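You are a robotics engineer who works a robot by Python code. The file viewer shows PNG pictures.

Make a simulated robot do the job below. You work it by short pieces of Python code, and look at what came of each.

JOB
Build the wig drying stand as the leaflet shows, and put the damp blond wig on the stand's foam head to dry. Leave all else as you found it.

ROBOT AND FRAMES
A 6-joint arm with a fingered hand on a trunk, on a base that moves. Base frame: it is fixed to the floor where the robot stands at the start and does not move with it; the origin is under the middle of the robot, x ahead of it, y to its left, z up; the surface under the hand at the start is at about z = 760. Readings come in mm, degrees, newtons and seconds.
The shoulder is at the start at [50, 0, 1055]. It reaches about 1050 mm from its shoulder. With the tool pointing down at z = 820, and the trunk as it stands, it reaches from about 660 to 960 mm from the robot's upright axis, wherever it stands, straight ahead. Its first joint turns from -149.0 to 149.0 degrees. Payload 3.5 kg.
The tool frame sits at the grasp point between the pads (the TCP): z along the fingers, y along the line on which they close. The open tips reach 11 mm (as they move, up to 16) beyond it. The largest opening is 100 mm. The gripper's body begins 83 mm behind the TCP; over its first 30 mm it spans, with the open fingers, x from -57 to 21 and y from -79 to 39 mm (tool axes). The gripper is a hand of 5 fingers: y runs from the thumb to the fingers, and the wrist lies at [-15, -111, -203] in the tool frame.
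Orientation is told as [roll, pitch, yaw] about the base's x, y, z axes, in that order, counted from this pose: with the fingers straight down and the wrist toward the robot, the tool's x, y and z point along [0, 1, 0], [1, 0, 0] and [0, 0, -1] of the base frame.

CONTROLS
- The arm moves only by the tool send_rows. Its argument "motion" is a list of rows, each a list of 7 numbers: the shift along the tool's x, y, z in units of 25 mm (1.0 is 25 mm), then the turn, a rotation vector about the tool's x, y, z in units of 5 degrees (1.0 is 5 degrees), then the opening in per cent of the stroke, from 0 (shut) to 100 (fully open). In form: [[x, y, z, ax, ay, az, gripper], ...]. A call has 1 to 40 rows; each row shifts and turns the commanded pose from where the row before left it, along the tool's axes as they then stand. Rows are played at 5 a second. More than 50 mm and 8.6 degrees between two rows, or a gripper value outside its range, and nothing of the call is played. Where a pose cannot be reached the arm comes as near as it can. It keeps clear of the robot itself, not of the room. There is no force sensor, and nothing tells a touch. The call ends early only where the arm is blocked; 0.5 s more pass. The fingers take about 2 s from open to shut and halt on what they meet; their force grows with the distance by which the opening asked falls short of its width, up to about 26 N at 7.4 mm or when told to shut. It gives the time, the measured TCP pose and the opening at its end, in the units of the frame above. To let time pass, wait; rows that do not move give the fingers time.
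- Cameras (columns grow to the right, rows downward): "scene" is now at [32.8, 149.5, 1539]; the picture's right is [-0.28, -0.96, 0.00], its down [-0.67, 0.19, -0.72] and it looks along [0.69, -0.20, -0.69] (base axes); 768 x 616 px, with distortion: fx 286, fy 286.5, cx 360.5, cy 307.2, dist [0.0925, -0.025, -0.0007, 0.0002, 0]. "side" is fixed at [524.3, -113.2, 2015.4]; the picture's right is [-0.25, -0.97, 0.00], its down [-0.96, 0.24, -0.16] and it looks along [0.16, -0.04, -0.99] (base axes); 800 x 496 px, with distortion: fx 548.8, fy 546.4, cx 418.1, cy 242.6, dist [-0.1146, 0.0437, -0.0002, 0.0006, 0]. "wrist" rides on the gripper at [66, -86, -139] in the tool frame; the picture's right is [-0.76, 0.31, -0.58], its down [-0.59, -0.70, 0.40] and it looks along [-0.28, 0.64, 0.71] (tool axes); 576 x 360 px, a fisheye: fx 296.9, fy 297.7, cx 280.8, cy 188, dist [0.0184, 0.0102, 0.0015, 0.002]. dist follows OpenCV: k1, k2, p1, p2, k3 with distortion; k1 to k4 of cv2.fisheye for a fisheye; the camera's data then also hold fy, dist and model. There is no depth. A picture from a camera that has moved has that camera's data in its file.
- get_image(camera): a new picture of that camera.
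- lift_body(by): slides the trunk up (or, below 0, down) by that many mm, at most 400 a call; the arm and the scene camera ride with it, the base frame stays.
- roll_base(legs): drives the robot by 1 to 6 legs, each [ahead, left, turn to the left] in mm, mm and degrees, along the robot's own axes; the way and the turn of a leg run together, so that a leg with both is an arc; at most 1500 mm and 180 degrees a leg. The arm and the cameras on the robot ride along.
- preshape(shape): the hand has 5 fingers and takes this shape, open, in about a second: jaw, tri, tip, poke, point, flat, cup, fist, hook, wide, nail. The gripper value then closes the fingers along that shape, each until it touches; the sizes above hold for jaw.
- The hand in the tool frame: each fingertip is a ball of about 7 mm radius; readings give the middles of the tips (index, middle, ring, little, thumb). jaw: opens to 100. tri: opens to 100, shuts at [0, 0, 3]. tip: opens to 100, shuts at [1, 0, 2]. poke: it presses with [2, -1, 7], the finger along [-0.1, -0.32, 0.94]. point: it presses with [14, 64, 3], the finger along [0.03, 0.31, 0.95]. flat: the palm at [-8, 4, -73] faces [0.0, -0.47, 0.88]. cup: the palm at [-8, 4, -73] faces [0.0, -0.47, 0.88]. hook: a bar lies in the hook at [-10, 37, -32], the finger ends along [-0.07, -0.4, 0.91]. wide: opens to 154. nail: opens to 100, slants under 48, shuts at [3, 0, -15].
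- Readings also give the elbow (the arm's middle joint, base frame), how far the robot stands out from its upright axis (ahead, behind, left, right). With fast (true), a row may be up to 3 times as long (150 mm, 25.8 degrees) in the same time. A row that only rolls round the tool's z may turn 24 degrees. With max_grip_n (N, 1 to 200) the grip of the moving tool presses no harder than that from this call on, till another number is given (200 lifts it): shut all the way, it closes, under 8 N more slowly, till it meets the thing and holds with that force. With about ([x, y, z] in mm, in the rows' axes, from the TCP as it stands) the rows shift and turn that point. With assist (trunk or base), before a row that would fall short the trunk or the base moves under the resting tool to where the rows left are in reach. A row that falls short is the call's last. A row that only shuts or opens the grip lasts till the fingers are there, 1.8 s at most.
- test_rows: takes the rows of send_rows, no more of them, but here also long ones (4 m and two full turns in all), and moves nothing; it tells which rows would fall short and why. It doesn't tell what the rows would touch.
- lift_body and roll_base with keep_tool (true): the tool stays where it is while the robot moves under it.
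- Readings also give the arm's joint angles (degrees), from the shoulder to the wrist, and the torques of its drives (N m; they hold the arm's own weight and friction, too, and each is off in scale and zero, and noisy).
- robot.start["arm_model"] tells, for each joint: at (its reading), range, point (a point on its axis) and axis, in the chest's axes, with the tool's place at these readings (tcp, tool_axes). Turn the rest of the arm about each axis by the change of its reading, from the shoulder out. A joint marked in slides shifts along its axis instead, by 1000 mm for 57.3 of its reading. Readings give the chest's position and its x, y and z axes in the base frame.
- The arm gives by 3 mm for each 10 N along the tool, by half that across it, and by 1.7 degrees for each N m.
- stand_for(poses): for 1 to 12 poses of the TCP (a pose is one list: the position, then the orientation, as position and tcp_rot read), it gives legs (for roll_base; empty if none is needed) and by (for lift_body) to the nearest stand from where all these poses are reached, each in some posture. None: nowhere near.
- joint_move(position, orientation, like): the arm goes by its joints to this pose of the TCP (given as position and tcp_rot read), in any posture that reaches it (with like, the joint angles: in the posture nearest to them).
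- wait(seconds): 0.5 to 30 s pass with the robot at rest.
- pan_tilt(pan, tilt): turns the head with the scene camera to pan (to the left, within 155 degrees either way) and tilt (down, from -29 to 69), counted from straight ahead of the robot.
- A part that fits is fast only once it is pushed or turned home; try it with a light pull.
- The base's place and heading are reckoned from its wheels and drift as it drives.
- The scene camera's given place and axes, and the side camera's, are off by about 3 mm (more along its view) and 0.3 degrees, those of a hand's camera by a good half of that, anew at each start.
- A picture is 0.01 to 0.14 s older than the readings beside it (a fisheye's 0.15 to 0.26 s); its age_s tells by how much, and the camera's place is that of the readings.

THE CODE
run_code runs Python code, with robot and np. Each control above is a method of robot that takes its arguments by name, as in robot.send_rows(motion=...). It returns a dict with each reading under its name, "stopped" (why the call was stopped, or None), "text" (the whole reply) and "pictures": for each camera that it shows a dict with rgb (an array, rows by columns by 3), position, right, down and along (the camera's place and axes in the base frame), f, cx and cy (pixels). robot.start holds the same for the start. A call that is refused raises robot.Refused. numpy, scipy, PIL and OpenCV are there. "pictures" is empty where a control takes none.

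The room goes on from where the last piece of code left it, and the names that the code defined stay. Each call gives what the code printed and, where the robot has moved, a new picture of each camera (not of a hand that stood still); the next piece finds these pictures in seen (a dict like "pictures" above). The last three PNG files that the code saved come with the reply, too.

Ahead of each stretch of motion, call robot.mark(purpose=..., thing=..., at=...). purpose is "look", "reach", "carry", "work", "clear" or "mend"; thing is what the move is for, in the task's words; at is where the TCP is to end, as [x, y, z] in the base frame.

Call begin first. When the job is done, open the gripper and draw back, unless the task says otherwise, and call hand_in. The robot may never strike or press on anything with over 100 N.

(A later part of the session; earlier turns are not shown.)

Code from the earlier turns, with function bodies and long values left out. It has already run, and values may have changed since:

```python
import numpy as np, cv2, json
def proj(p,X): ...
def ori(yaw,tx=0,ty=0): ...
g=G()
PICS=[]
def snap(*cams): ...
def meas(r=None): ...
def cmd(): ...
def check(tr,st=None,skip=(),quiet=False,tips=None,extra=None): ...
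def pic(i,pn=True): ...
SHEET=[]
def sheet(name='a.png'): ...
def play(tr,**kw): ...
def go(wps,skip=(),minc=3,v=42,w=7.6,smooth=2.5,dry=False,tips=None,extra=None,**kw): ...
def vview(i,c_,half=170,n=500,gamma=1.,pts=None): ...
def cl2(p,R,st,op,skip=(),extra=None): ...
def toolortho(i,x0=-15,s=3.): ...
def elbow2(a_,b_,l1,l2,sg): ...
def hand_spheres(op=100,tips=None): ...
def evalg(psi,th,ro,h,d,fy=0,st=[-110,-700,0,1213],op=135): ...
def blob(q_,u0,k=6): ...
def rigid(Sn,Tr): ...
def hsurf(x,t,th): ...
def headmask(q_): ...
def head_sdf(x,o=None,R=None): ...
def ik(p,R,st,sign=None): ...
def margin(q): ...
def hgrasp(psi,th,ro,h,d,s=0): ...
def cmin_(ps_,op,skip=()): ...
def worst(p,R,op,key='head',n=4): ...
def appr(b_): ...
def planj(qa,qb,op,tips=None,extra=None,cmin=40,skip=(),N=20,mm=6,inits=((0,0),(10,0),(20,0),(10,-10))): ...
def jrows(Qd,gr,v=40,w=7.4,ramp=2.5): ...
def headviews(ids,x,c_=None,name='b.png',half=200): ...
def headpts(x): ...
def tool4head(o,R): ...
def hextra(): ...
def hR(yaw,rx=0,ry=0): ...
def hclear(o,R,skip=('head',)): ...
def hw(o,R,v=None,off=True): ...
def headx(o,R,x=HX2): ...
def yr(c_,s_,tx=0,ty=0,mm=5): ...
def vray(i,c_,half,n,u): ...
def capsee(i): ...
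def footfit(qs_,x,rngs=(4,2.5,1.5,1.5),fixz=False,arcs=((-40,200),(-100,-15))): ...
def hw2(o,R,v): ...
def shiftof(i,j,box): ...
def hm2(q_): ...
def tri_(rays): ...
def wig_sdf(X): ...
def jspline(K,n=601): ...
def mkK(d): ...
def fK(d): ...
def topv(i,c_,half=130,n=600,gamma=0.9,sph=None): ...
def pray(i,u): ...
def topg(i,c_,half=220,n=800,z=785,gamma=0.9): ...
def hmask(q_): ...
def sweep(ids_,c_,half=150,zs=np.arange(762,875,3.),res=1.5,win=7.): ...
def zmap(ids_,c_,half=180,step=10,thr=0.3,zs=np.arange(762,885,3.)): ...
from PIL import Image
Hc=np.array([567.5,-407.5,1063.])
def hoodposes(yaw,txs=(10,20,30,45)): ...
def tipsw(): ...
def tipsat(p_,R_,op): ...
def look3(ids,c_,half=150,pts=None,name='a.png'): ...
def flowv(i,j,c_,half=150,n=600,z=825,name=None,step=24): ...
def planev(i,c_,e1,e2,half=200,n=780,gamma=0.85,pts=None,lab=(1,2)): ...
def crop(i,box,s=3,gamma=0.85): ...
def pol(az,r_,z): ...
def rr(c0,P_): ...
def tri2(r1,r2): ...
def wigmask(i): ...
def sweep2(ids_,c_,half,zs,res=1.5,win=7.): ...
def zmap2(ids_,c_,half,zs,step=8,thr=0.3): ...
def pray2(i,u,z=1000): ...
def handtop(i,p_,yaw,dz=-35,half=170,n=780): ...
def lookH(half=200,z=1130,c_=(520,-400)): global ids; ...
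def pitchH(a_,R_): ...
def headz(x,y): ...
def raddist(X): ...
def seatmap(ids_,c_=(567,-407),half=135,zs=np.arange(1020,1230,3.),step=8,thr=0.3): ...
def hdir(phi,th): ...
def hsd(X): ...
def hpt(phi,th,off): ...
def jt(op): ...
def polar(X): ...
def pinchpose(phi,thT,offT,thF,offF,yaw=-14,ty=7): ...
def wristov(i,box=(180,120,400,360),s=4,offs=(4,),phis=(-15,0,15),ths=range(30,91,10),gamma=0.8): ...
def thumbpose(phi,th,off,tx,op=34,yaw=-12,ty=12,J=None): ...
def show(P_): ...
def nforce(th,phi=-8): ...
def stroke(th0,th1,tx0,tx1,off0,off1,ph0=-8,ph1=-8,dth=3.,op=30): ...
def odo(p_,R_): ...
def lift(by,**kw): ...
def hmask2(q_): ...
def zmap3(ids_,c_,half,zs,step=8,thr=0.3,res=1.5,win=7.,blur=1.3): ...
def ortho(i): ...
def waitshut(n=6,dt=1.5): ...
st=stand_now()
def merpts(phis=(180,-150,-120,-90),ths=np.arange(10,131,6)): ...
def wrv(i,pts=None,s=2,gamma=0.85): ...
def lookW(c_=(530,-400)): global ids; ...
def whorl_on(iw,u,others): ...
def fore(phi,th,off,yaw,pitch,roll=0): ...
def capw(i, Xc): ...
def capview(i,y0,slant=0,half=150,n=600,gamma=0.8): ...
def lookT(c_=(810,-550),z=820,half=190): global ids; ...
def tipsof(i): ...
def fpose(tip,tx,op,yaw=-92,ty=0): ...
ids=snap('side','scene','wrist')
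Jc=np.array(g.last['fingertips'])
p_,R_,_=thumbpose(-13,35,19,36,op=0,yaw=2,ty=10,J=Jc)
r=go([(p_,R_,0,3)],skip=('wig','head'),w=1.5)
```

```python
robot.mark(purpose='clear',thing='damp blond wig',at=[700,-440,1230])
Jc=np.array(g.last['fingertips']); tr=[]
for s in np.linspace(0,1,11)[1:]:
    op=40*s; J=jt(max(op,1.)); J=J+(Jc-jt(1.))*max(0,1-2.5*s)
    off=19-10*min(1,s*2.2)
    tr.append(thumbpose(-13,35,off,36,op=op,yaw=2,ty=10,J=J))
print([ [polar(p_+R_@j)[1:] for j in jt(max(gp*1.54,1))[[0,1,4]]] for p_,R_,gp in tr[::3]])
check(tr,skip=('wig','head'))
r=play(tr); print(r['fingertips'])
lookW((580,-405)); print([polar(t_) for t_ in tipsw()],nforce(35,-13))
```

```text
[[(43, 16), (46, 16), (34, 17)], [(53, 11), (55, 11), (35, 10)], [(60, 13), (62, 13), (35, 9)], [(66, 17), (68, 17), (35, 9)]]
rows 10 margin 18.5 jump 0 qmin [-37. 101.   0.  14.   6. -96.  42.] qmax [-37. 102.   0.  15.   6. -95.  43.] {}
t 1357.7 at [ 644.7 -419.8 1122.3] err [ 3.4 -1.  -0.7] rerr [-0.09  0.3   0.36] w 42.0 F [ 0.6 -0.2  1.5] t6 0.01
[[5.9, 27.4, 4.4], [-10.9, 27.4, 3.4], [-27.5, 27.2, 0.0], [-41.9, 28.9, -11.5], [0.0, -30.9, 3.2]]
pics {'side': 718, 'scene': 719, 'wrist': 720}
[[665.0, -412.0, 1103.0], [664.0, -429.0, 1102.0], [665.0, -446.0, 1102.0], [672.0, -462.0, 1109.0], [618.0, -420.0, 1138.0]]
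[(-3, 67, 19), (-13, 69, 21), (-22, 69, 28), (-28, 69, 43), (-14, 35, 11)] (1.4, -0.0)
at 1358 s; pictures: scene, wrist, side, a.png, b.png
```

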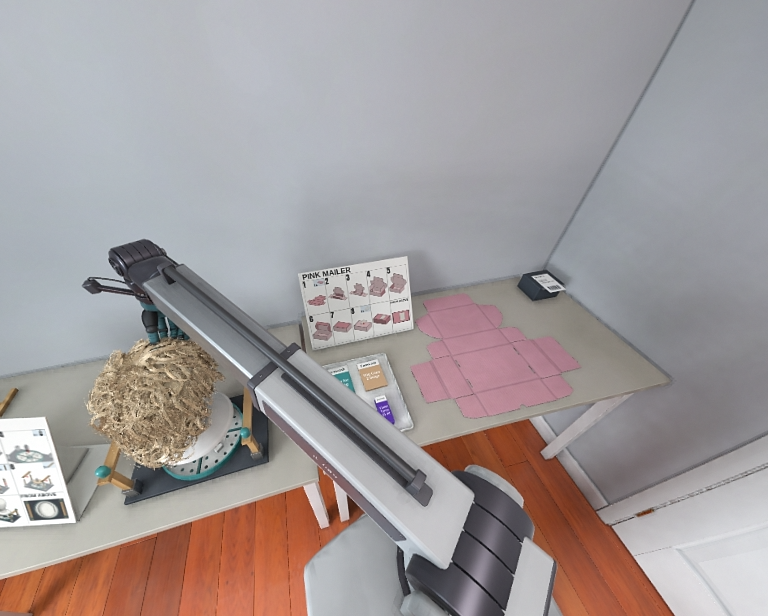

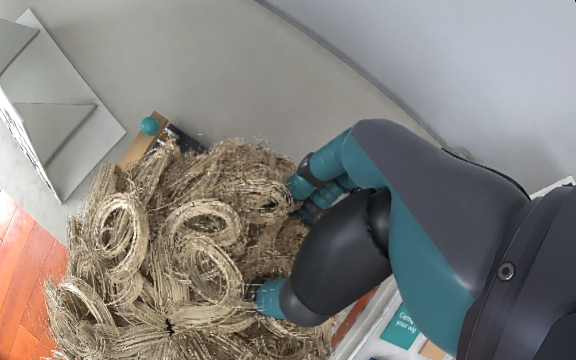

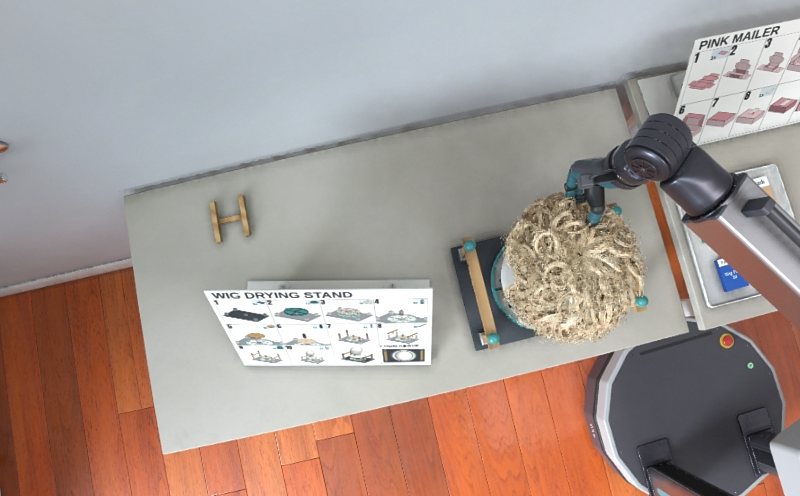

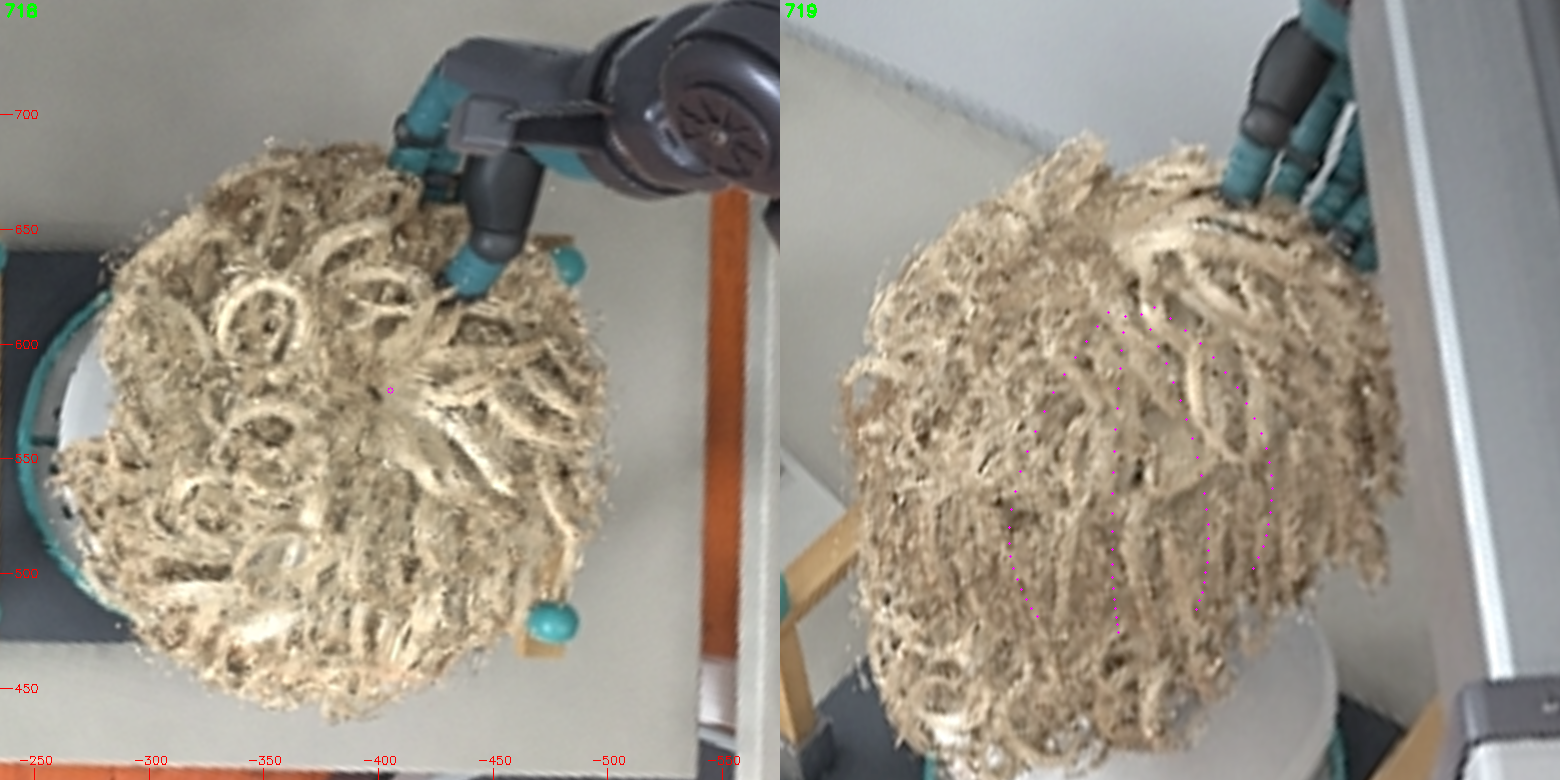

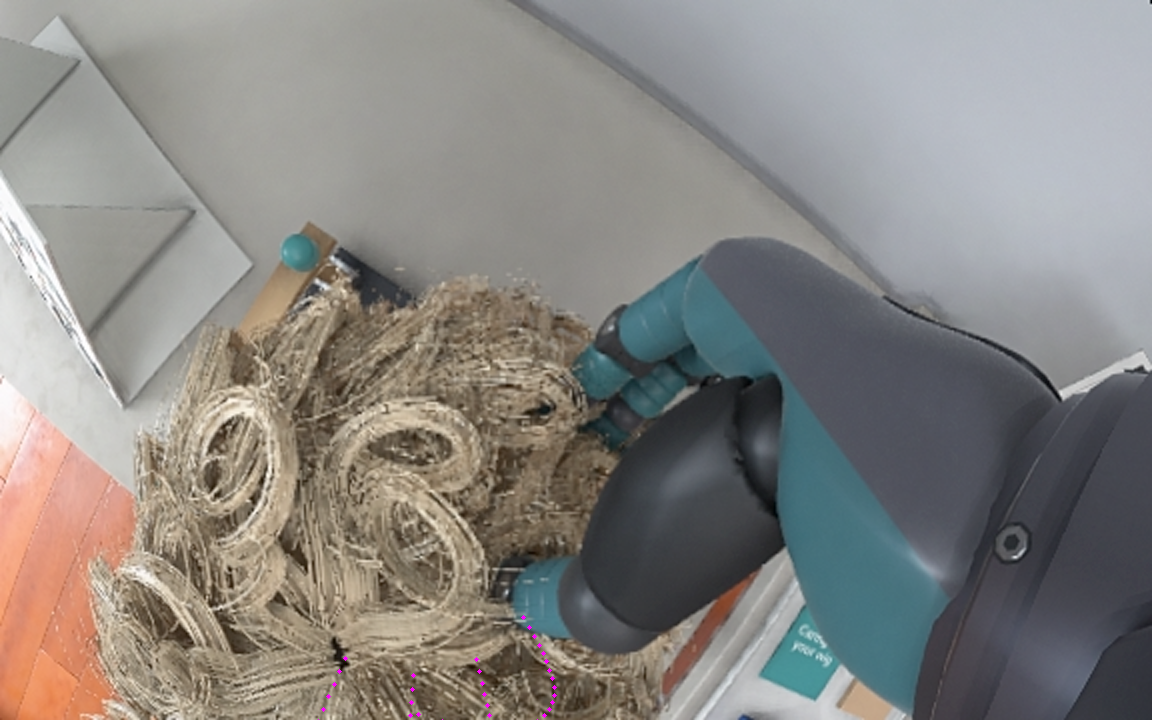

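```python
cs=np.array(pic(718)['position'])
X,e=tri_([rr(cs,(577,-399,1130)),pray2(720,(170,328))]); print('whorl',X.round(0),e,polar(X))
p,R=cmd(); n_=hdir(-10,42); gp=40/1.54
tr=[(p+n_*d,R,gp) for d in (1,2,3,4,5,6.5,8,10,12,15,18,22)]
r=play(tr); print(r['fingertips'])
i0=ids['side']; lookW((580,-405)); print([polar(t_) for t_ in tipsw()])
A_,B_,C_=flowv(i0,ids['side'],(570,-400),150,600,z=1130,step=20); Image.fromarray(np.hstack([A_,C_])).save('c.png')
```

```text
whorl [ 576. -393. 1147.] [0.8, 0.8] (59, 12, 8)
t 1362.0 at [ 657.4 -423.  1139.1] err [ 1.7 -1.6 -0.2] rerr [-0.01  0.3   0.1 ] w 40.2 F [-0.4 -0.4  1.1] t6 0.01
[[5.9, 27.4, 4.4], [-10.9, 27.4, 3.4], [-27.5, 27.2, 0.0], [-41.9, 28.9, -11.5], [-0.2, -27.1, 1.7]]
pics {'side': 721, 'scene': 722, 'wrist': 723}
[[677.0, -416.0, 1120.0], [677.0, -432.0, 1119.0], [678.0, -449.0, 1119.0], [685.0, -465.0, 1125.0], [635.0, -424.0, 1154.0]]
[(-4, 63, 39), (-13, 64, 40), (-21, 64, 47), (-26, 65, 62), (-14, 37, 33)]
at 1362 s; pictures: scene, wrist, side, a.png, b.png, c.png
```

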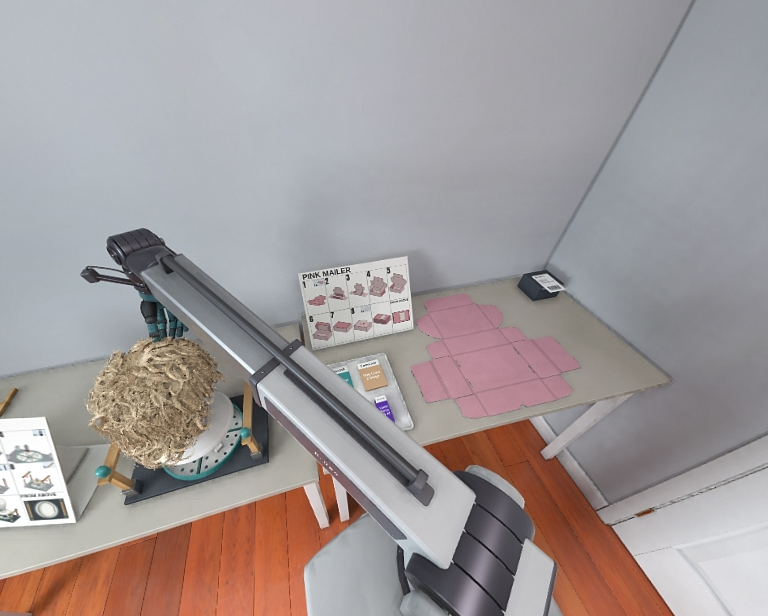

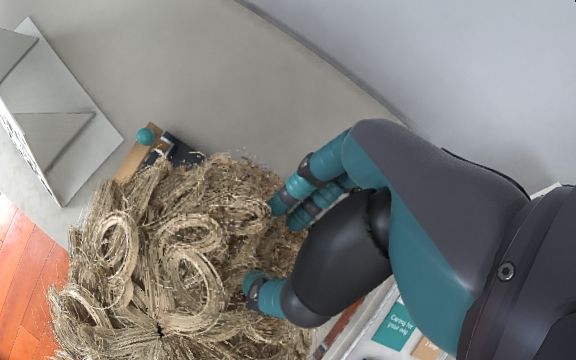

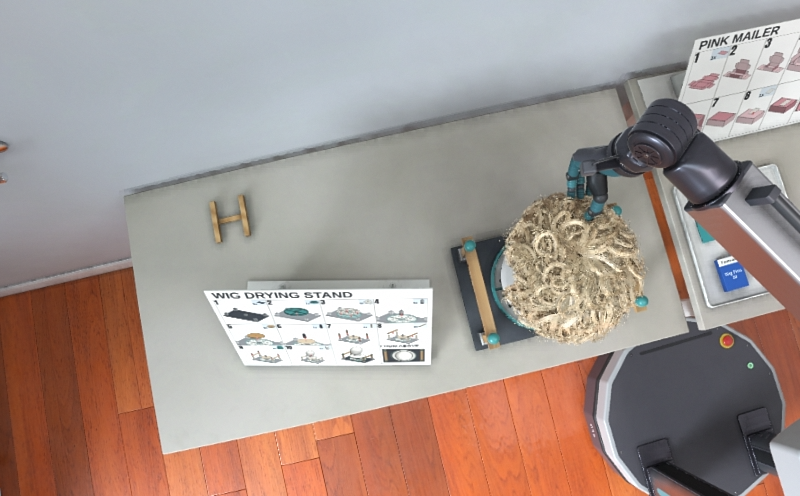

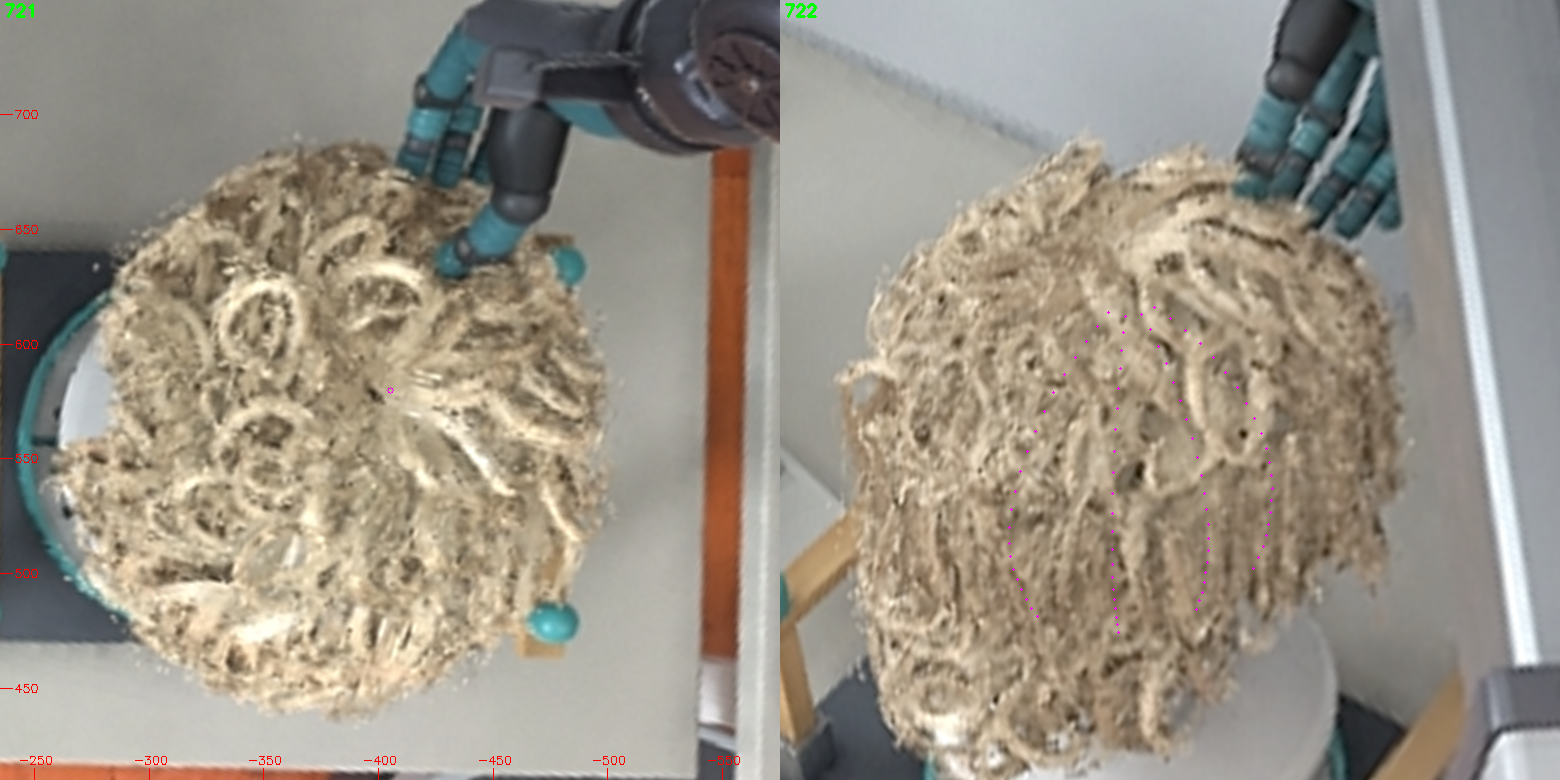

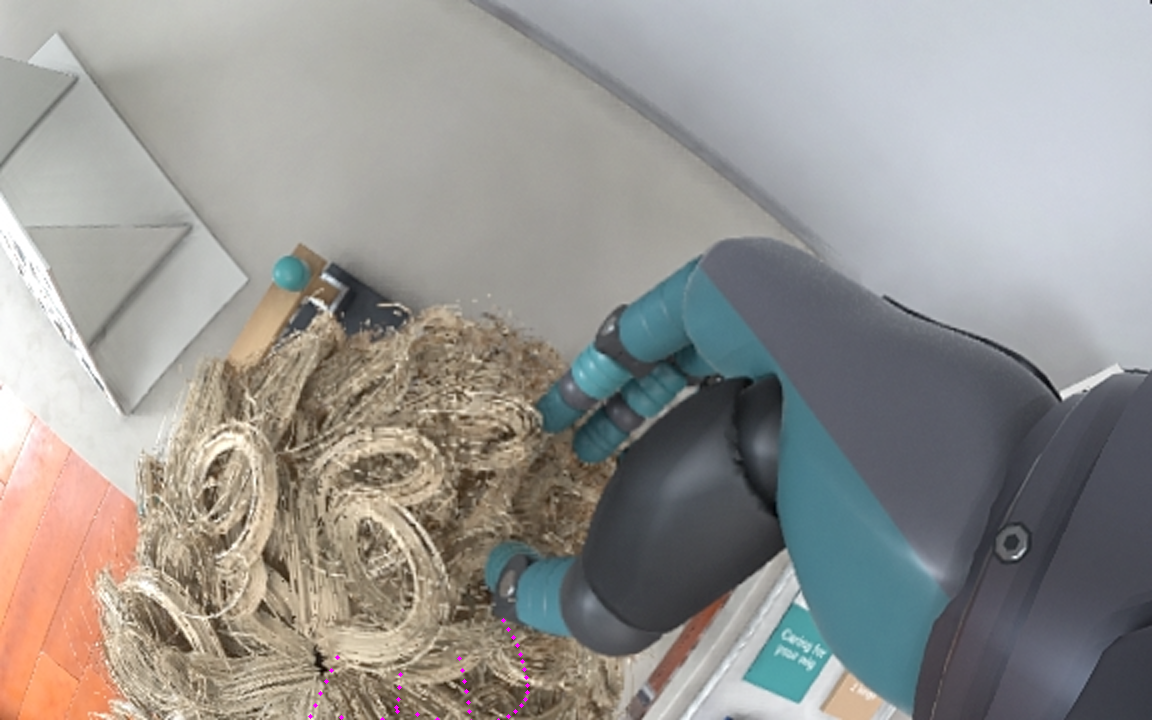

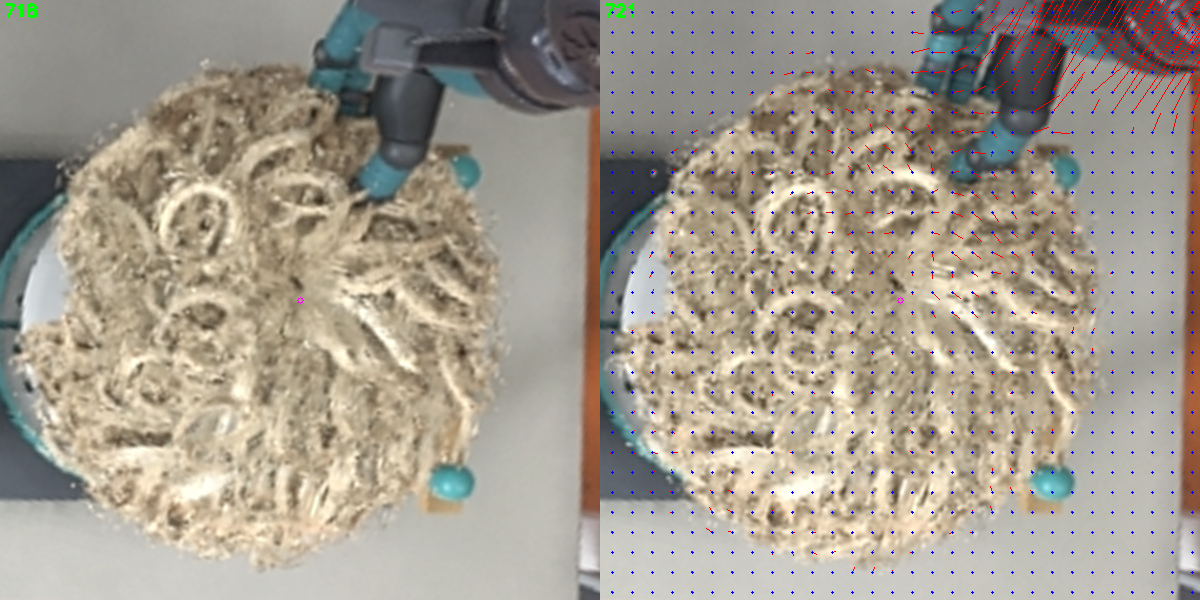

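```python
camt=np.array([66,-86,-139.]); al=np.array([-0.28,0.64,0.71]); rt=np.array([-0.76,0.31,-0.58]); dn=np.array([-0.59,-0.70,0.40])
tgt=np.array([600,-407,1020.]); best=[]
for x in (760,800,840):
 for y in (-560,-600,-640):
  for z in (1020,1080,1140):
   for yaw in (70,85,100,115):
    for tx in (-40,-25,-10):
     for ty in (0,15,30):
      R_=ori(yaw,tx,ty); p_=np.array([x,y,z],float); m=margin(ik(p_,R_,st)[0])
      if m<6: continue
      cp=p_+R_@camt; d=tgt-cp; D=np.linalg.norm(d); dt=R_.T@d/D
      h=np.degrees(np.arctan2(dt@rt,dt@al)); v=np.degrees(np.arctan2(dt@dn,dt@al))
      if -35<h<-2 and -18<v<10:
          e=cp-Hc; best.append((round(np.degrees(np.arctan2(e[1],e[0]))),round(np.degrees(np.arctan2(e[2],np.hypot(e[0],e[1])))),x,y,z,yaw,tx,ty,round(m),round(h),round(v),round(D)))
best.sort(key=lambda b:-(b[0]-0.5*b[1])); 
for b in best[:15]: print(b)
```

```text
(-64, 1, 760, -560, 1020, 100, -40, 0, 11, -23, -17, 344)
(-58, 17, 760, -560, 1020, 70, -10, 30, 18, -33, -17, 324)
(-62, 10, 760, -560, 1020, 70, -25, 30, 10, -33, -13, 332)
(-67, 1, 760, -600, 1020, 100, -40, 0, 9, -20, -16, 381)
(-56, 23, 800, -600, 1080, 70, -10, 30, 11, -34, -11, 400)
(-52, 33, 800, -560, 1140, 70, -10, 30, 7, -35, 1, 405)
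(-65, 9, 760, -600, 1020, 70, -25, 30, 6, -30, -14, 368)
(-69, 1, 760, -640, 1020, 100, -40, 0, 6, -18, -16, 419)
(-59, 21, 800, -640, 1080, 70, -10, 30, 10, -32, -14, 431)
(-58, 26, 760, -560, 1080, 70, -10, 30, 19, -31, -7, 353)
(-56, 30, 800, -600, 1140, 70, -10, 30, 10, -33, -3, 432)
(-62, 20, 760, -560, 1080, 70, -25, 30, 12, -32, -2, 356)
(-61, 24, 760, -600, 1080, 70, -10, 30, 15, -29, -10, 384)
(-59, 28, 800, -640, 1140, 70, -10, 30, 11, -31, -7, 461)
(-65, 18, 760, -600, 1080, 70, -25, 30, 8, -30, -4, 389)
at 1362 s; pictures: none, as the robot has not moved
```

```python
WPS=[((705,-440,1180),ori(6,28,10),34,14),((760,-520,1160),ori(40,8,18),50,22),((772,-600,1090),ori(72,-12,26),62,22)]
tr=go(WPS,skip=('wig',),dry=True)
print(min(min(polar(t_)[2] for t_ in tipsat(p_,R_,gp*1.54)) for p_,R_,gp in tr[3:]))
r=go(WPS,skip=('wig',),minc=15)
lookW((570,-400))
Image.fromarray(wrv(ids['wrist'],None,2,0.8)).save('b.png')
```

```text
rows 19 margin 12.1 jump 9 qmin [-36.  92.   0.  14.   3. -96. -55.] qmax [-10. 105.   0.  16.  55. -77.  41.] {'head': 26}
64
rows 19 margin 12.1 jump 9 qmin [-36.  92.   0.  14.   3. -96. -55.] qmax [-10. 105.   0.  16.  55. -77.  41.] {'head': 26}
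t 1366.0 at [ 774.4 -601.2 1089.3] err [ 2.4 -1.2 -0.7] rerr [-0.32 -0.    0.58] w 96.3 F [0.5 0.  0.2] t6 0.0
pics {'side': 724, 'scene': 725, 'wrist': 726}
[[783.0, -549.0, 1102.0], [799.0, -550.0, 1092.0], [815.0, -554.0, 1088.0], [836.0, -567.0, 1099.0], [758.0, -652.0, 1075.0]]
at 1366 s; pictures: scene, wrist, side, a.png, b.png
```

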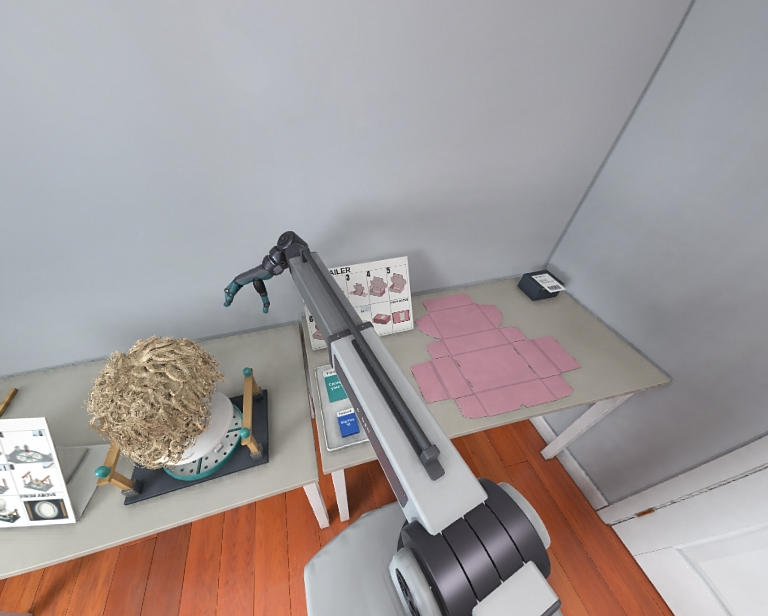

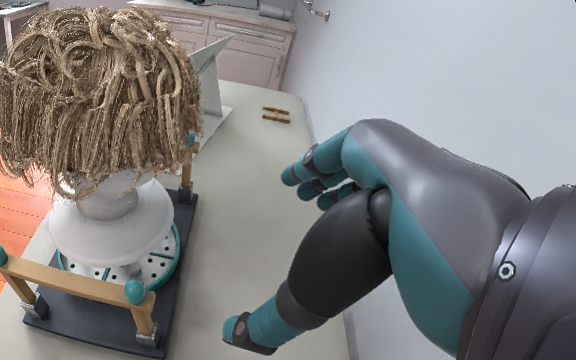

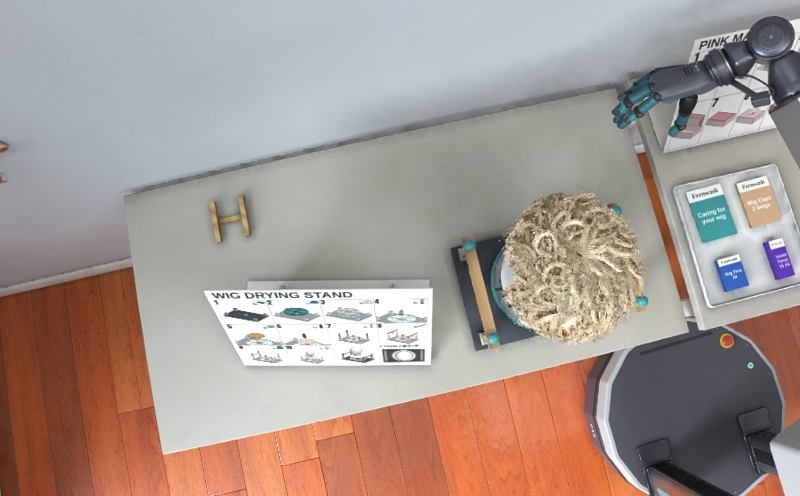

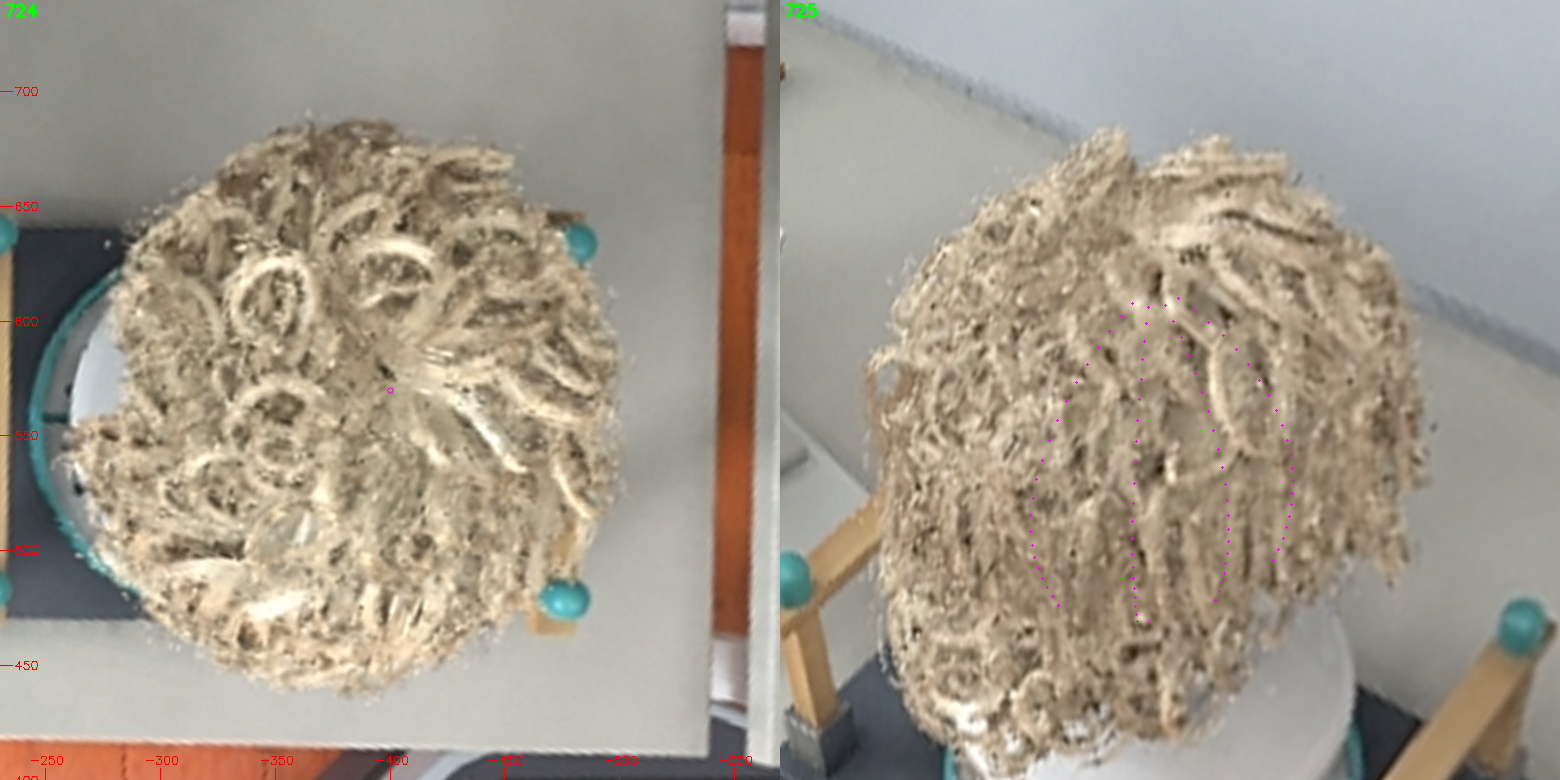

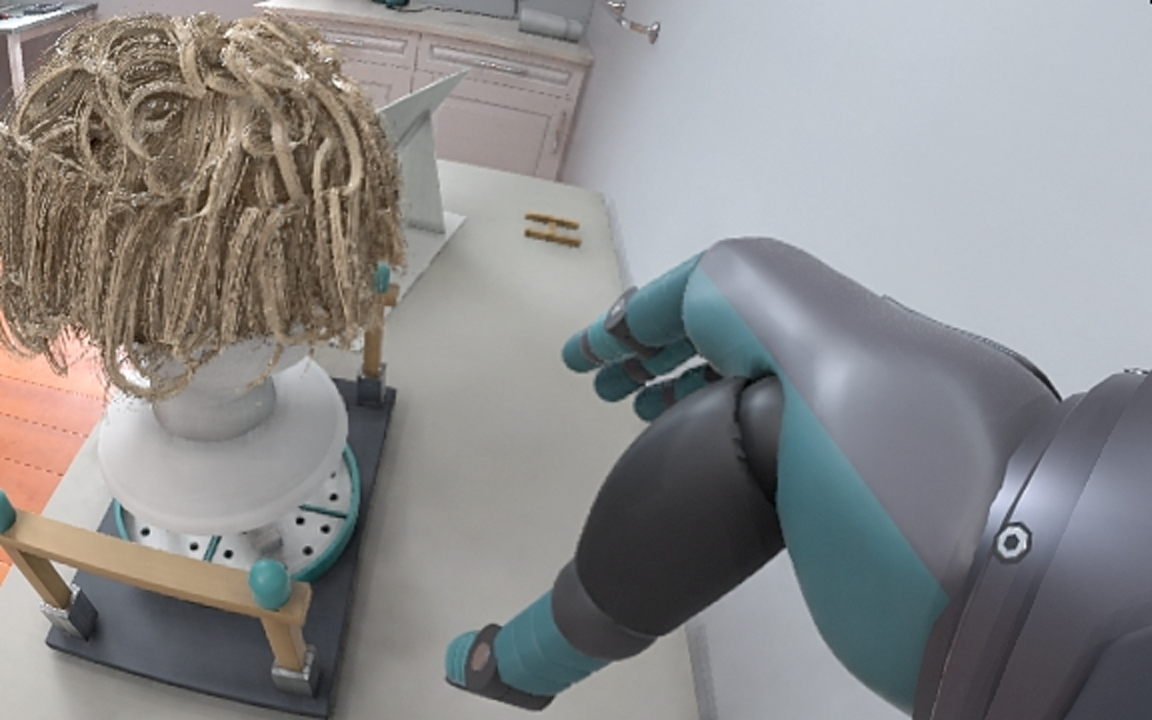

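```python
pts=[hpt(ph,th,0) for th in (60,90,120) for ph in range(-150,40,10)]+[hpt(0,th,0) for th in range(0,150,5)]
SHEET.clear(); SHEET.append(vview(726,(570,-407,1030),170,780,gamma=0.8)); SHEET.append(vview(726,(570,-407,1030),170,780,gamma=0.8,pts=pts)); sheet('a.png')
Image.fromarray(crop(724,(195,280,440,375),s=6,gamma=1.3)).save('b.png')
cand=[]
for i,q in enumerate(PICS):
    if q['cam'] in('scene','wrist') and i<200:
        try:
            qq=pic(i); cp=np.array(qq['position']); L_=np.array([560,40,900.]); u=proj(qq,L_); d=L_-cp
            if d@np.array(qq['along'])>0 and 80<u[0]<q['rgb'].shape[1]-80 and 60<u[1]<q['rgb'].shape[0]-60: cand.append((round(np.linalg.norm(d)),i,q['cam'],cp.round(0).tolist()))
        except Exception as e: pass
print(sorted(cand)[:12])
```

```text
[(467, 3, 'wrist', [476.0, 19.0, 1359.0]), (570, 118, 'wrist', [662.0, -508.0, 1020.0]), (612, 110, 'wrist', [628.0, -565.0, 960.0]), (836, 0, 'scene', [32.0, 150.0, 1539.0]), (914, 154, 'scene', [166.0, 254.0, 1697.0]), (918, 164, 'scene', [139.0, -135.0, 1697.0]), (918, 170, 'scene', [139.0, -135.0, 1697.0]), (919, 177, 'scene', [137.0, -134.0, 1697.0]), (929, 102, 'scene', [194.0, -268.0, 1696.0]), (929, 126, 'scene', [194.0, -268.0, 1697.0]), (930, 115, 'scene', [193.0, -269.0, 1697.0]), (930, 120, 'scene', [193.0, -269.0, 1697.0])]
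at 1366 s; pictures: a.png, b.png
```

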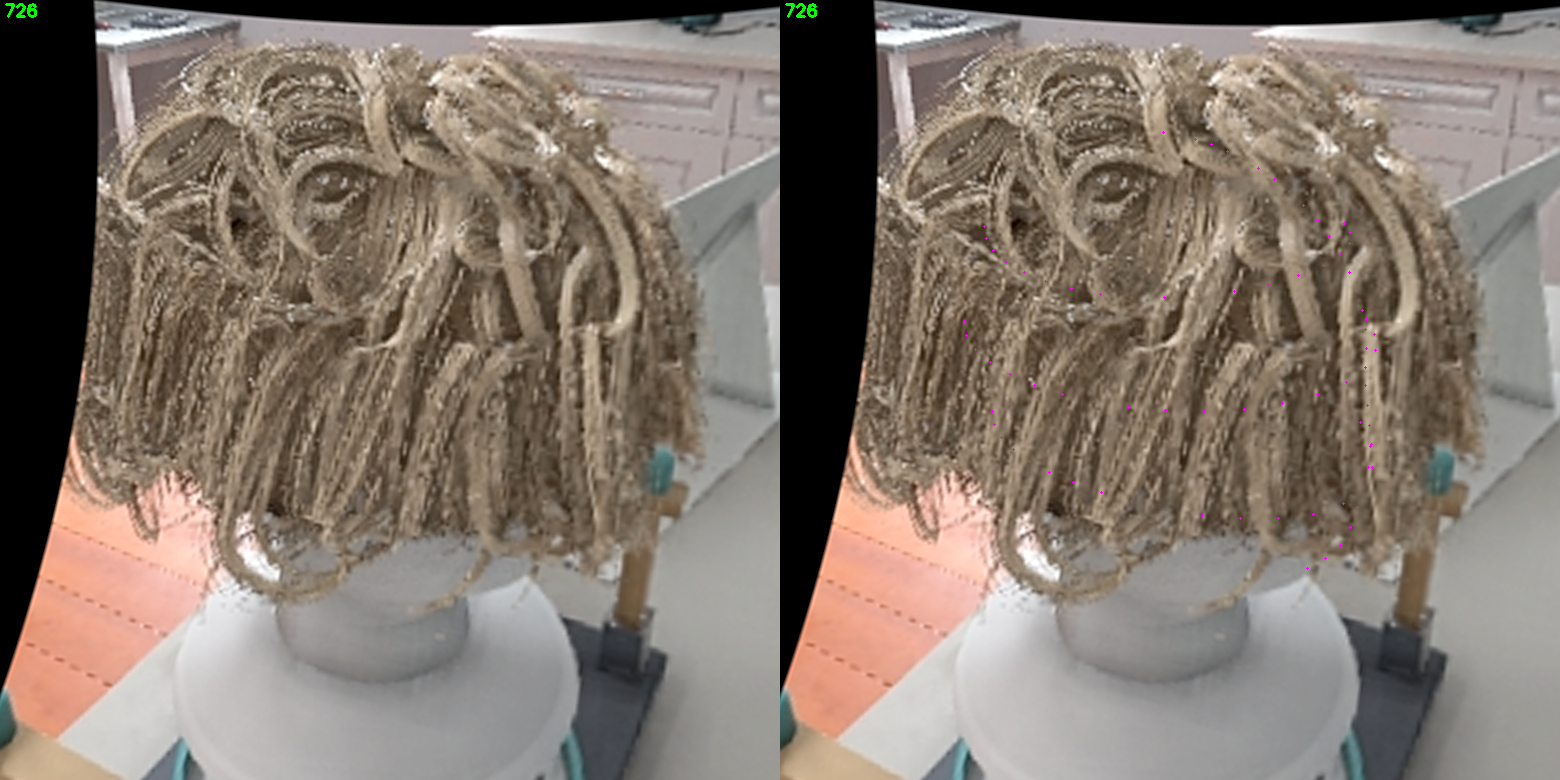

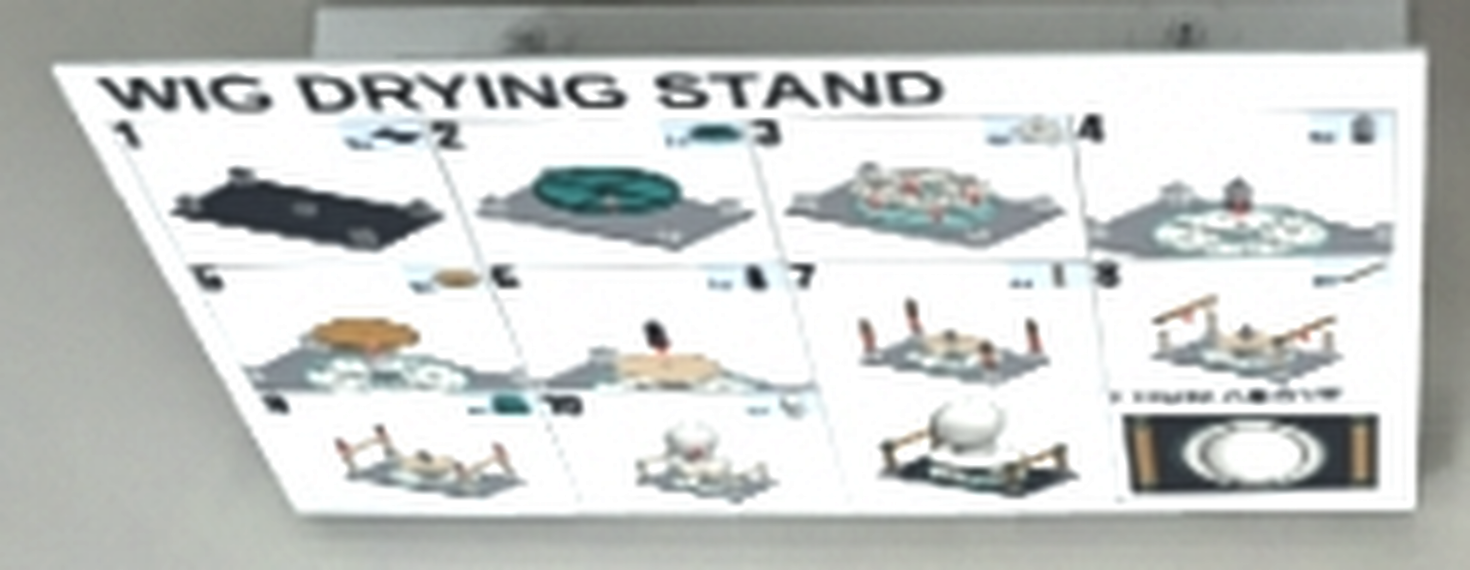

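```python
r=robot.wait(seconds=6); g.last=r
i0=ids['side']; j0=ids['scene']; ids=snap('side','scene','wrist')
i1=ids['side']
boxes={'wig':(530,215,625,320),'capFL':(484,330,504,350),'capBL':(460,236,480,256),'capFR':(634,293,651,311),'railL':(466,255,496,330),'plate':(450,245,470,300),'rest':(205,190,255,245),'leaflet':(215,290,425,365),'pinkleaf':(665,95,720,150),'tray2':(675,165,795,305)}
for k,b in boxes.items():
    print(k,'vs 6 s ago',shiftof(i0,i1,b),'vs finished stand', shiftof(453,i1,b) if k!='wig' else '')
Image.fromarray(np.hstack([crop(453,(440,180,690,370),s=3),crop(i1,(440,180,690,370),s=3)])).save('a.png')
first=[i for i in range(6) if PICS[i]['cam']=='side'][0]
Image.fromarray(np.vstack([PICS[first]['rgb'],PICS[i1]['rgb']])).save('b.png')
Image.fromarray(crop(ids['wrist'],(0,130,230,360),s=4,gamma=0.8)).save('c.png')
```

```text
pics {'side': 727, 'scene': 728, 'wrist': 729}
wig vs 6 s ago [-0.  0.] vs finished stand 
capFL vs 6 s ago [0.03 0.  ] vs finished stand [-0.18  0.02]
capBL vs 6 s ago [0.02 0.03] vs finished stand [-0.11  0.05]
capFR vs 6 s ago [ 0.01 -0.01] vs finished stand [ 1.05 -0.13]
railL vs 6 s ago [-0.    0.01] vs finished stand [-0.04  0.07]
plate vs 6 s ago [0.   0.01] vs finished stand [-0.02  0.08]
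rest vs 6 s ago [-0.  0.] vs finished stand [ 0.   -0.01]
leaflet vs 6 s ago [-0. -0.] vs finished stand [-0. -0.]
pinkleaf vs 6 s ago [-0.16  0.02] vs finished stand [-0.39  1.06]
tray2 vs 6 s ago [ 0. -0.] vs finished stand [-0.06  0.  ]
at 1372 s; pictures: scene, wrist, side, a.png, b.png, c.png
```

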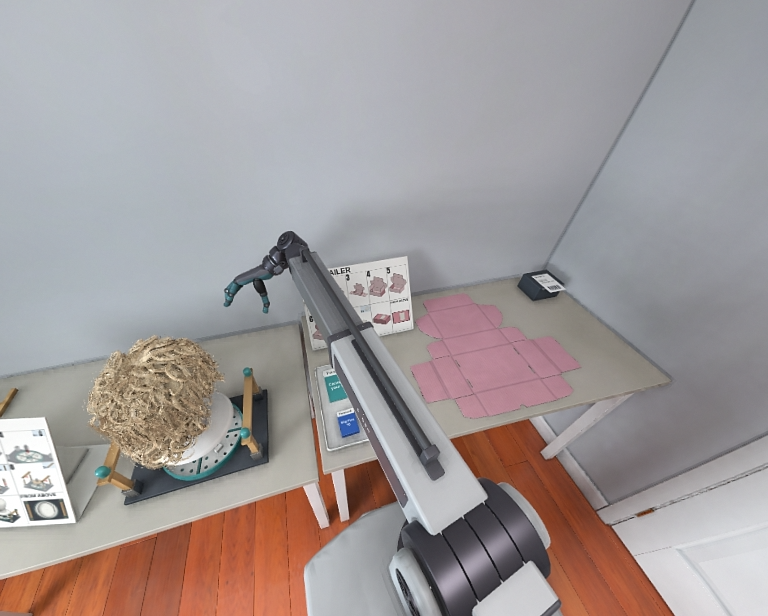

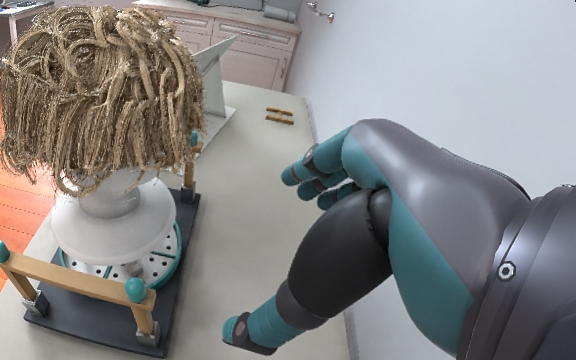

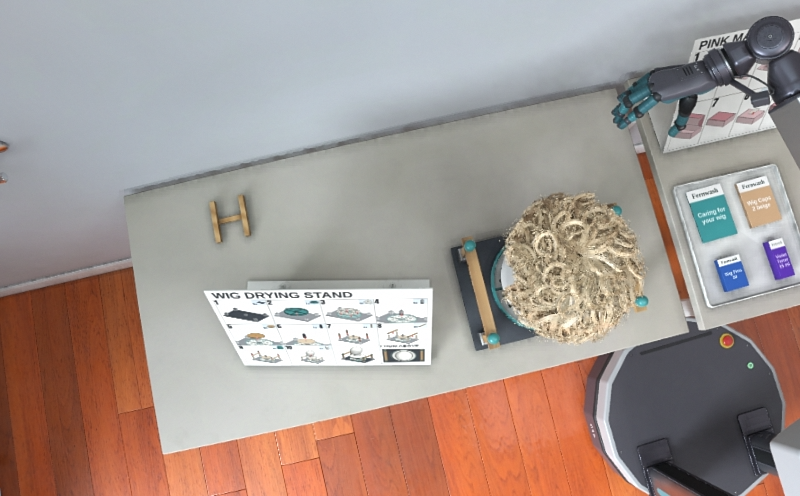

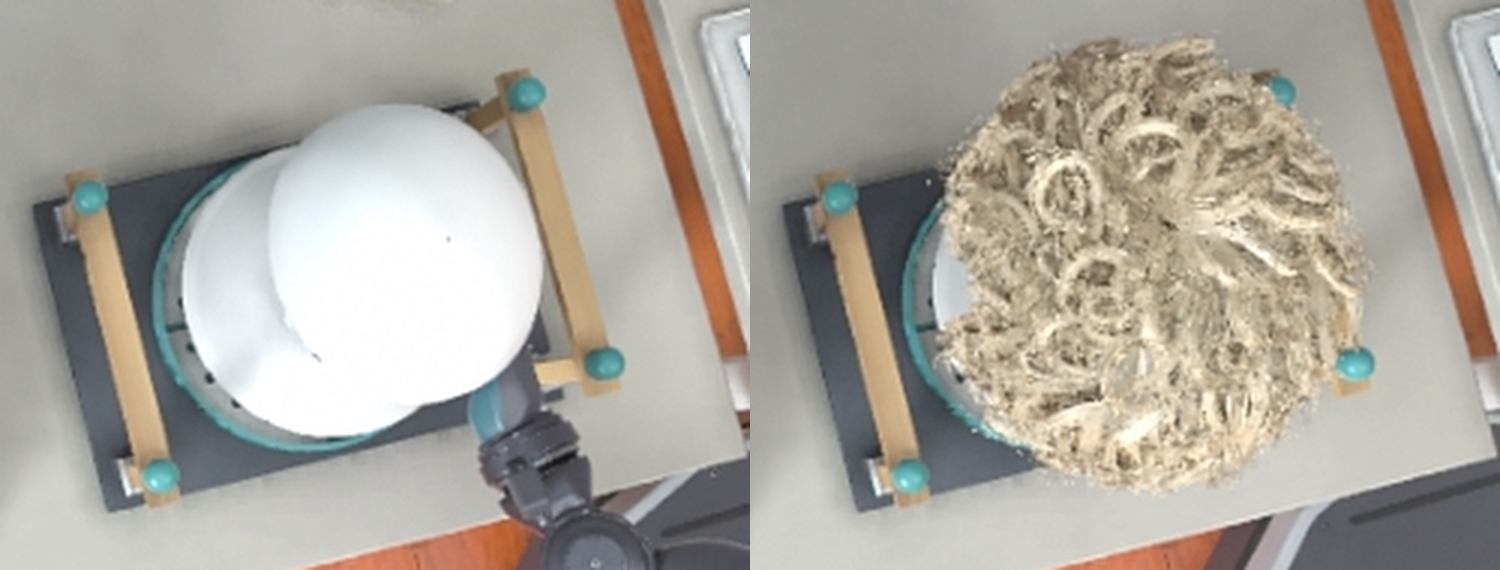

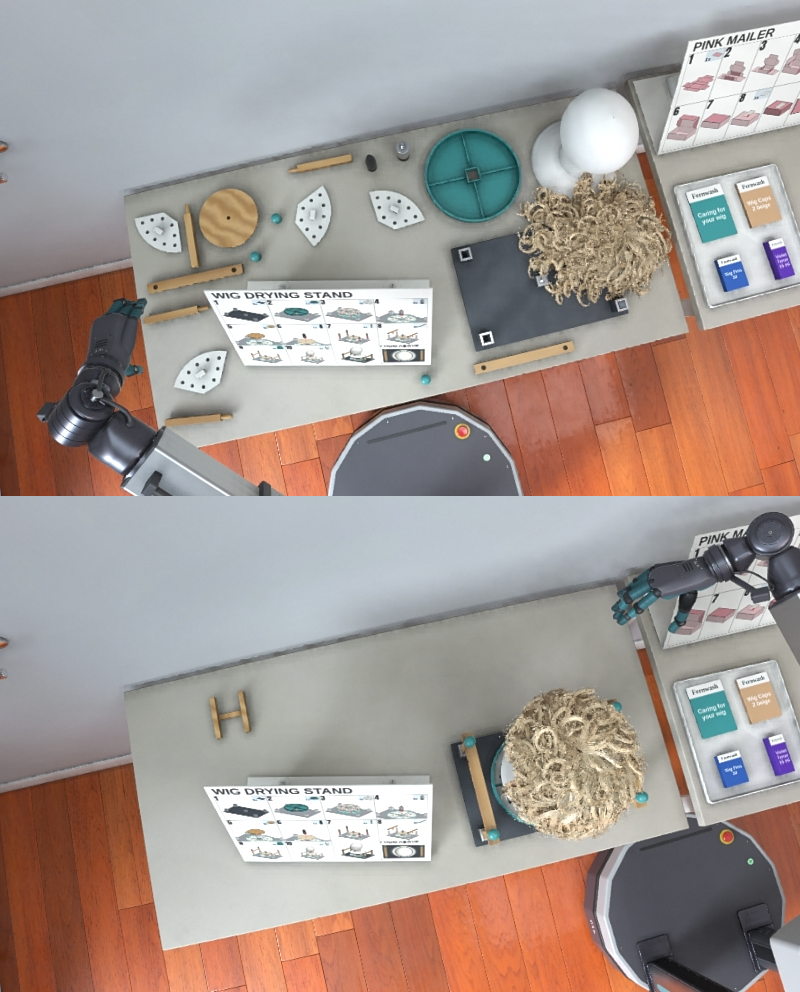

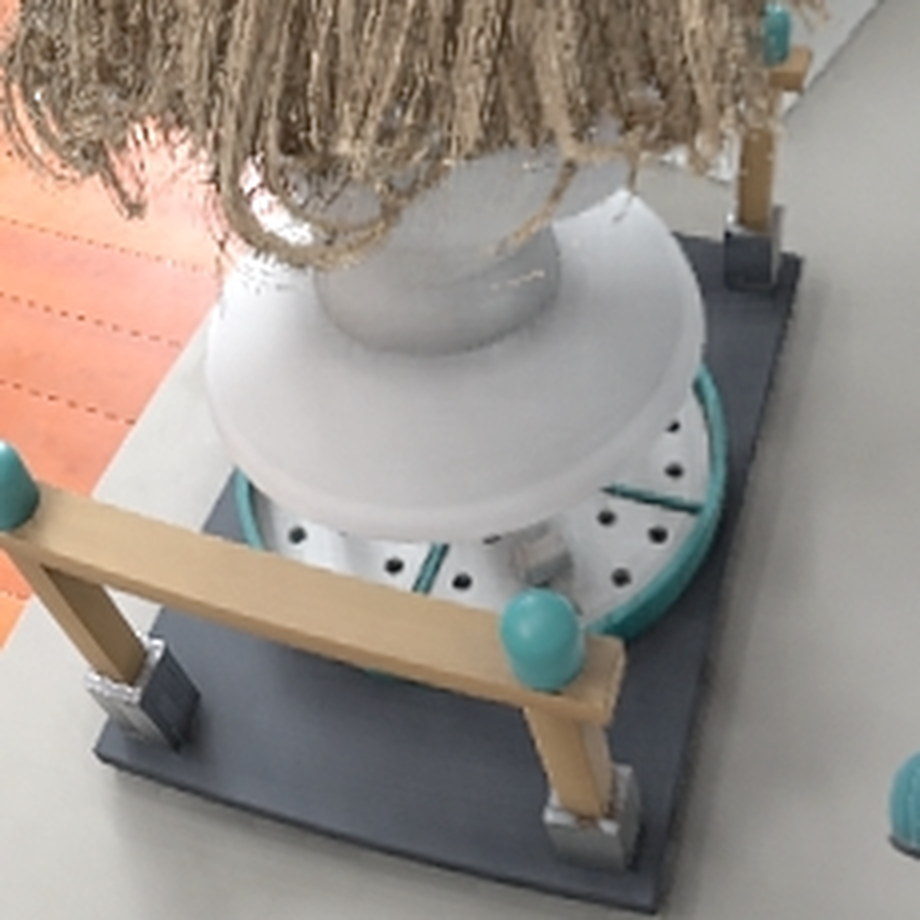

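```python
from PIL import Image
import numpy as np
for cam in ("side","scene"):
    r = robot.get_image(camera=cam)
    p = r["pictures"][cam]
    im = Image.fromarray(np.asarray(p["rgb"]).astype(np.uint8))
    im = im.resize((im.width*2, im.height*2), Image.LANCZOS)
    im.save(f"final_{cam}.png")
print(r["text"][:900])
```

```text
taken
at 1372 s; pictures: final_side.png, final_scene.png
```

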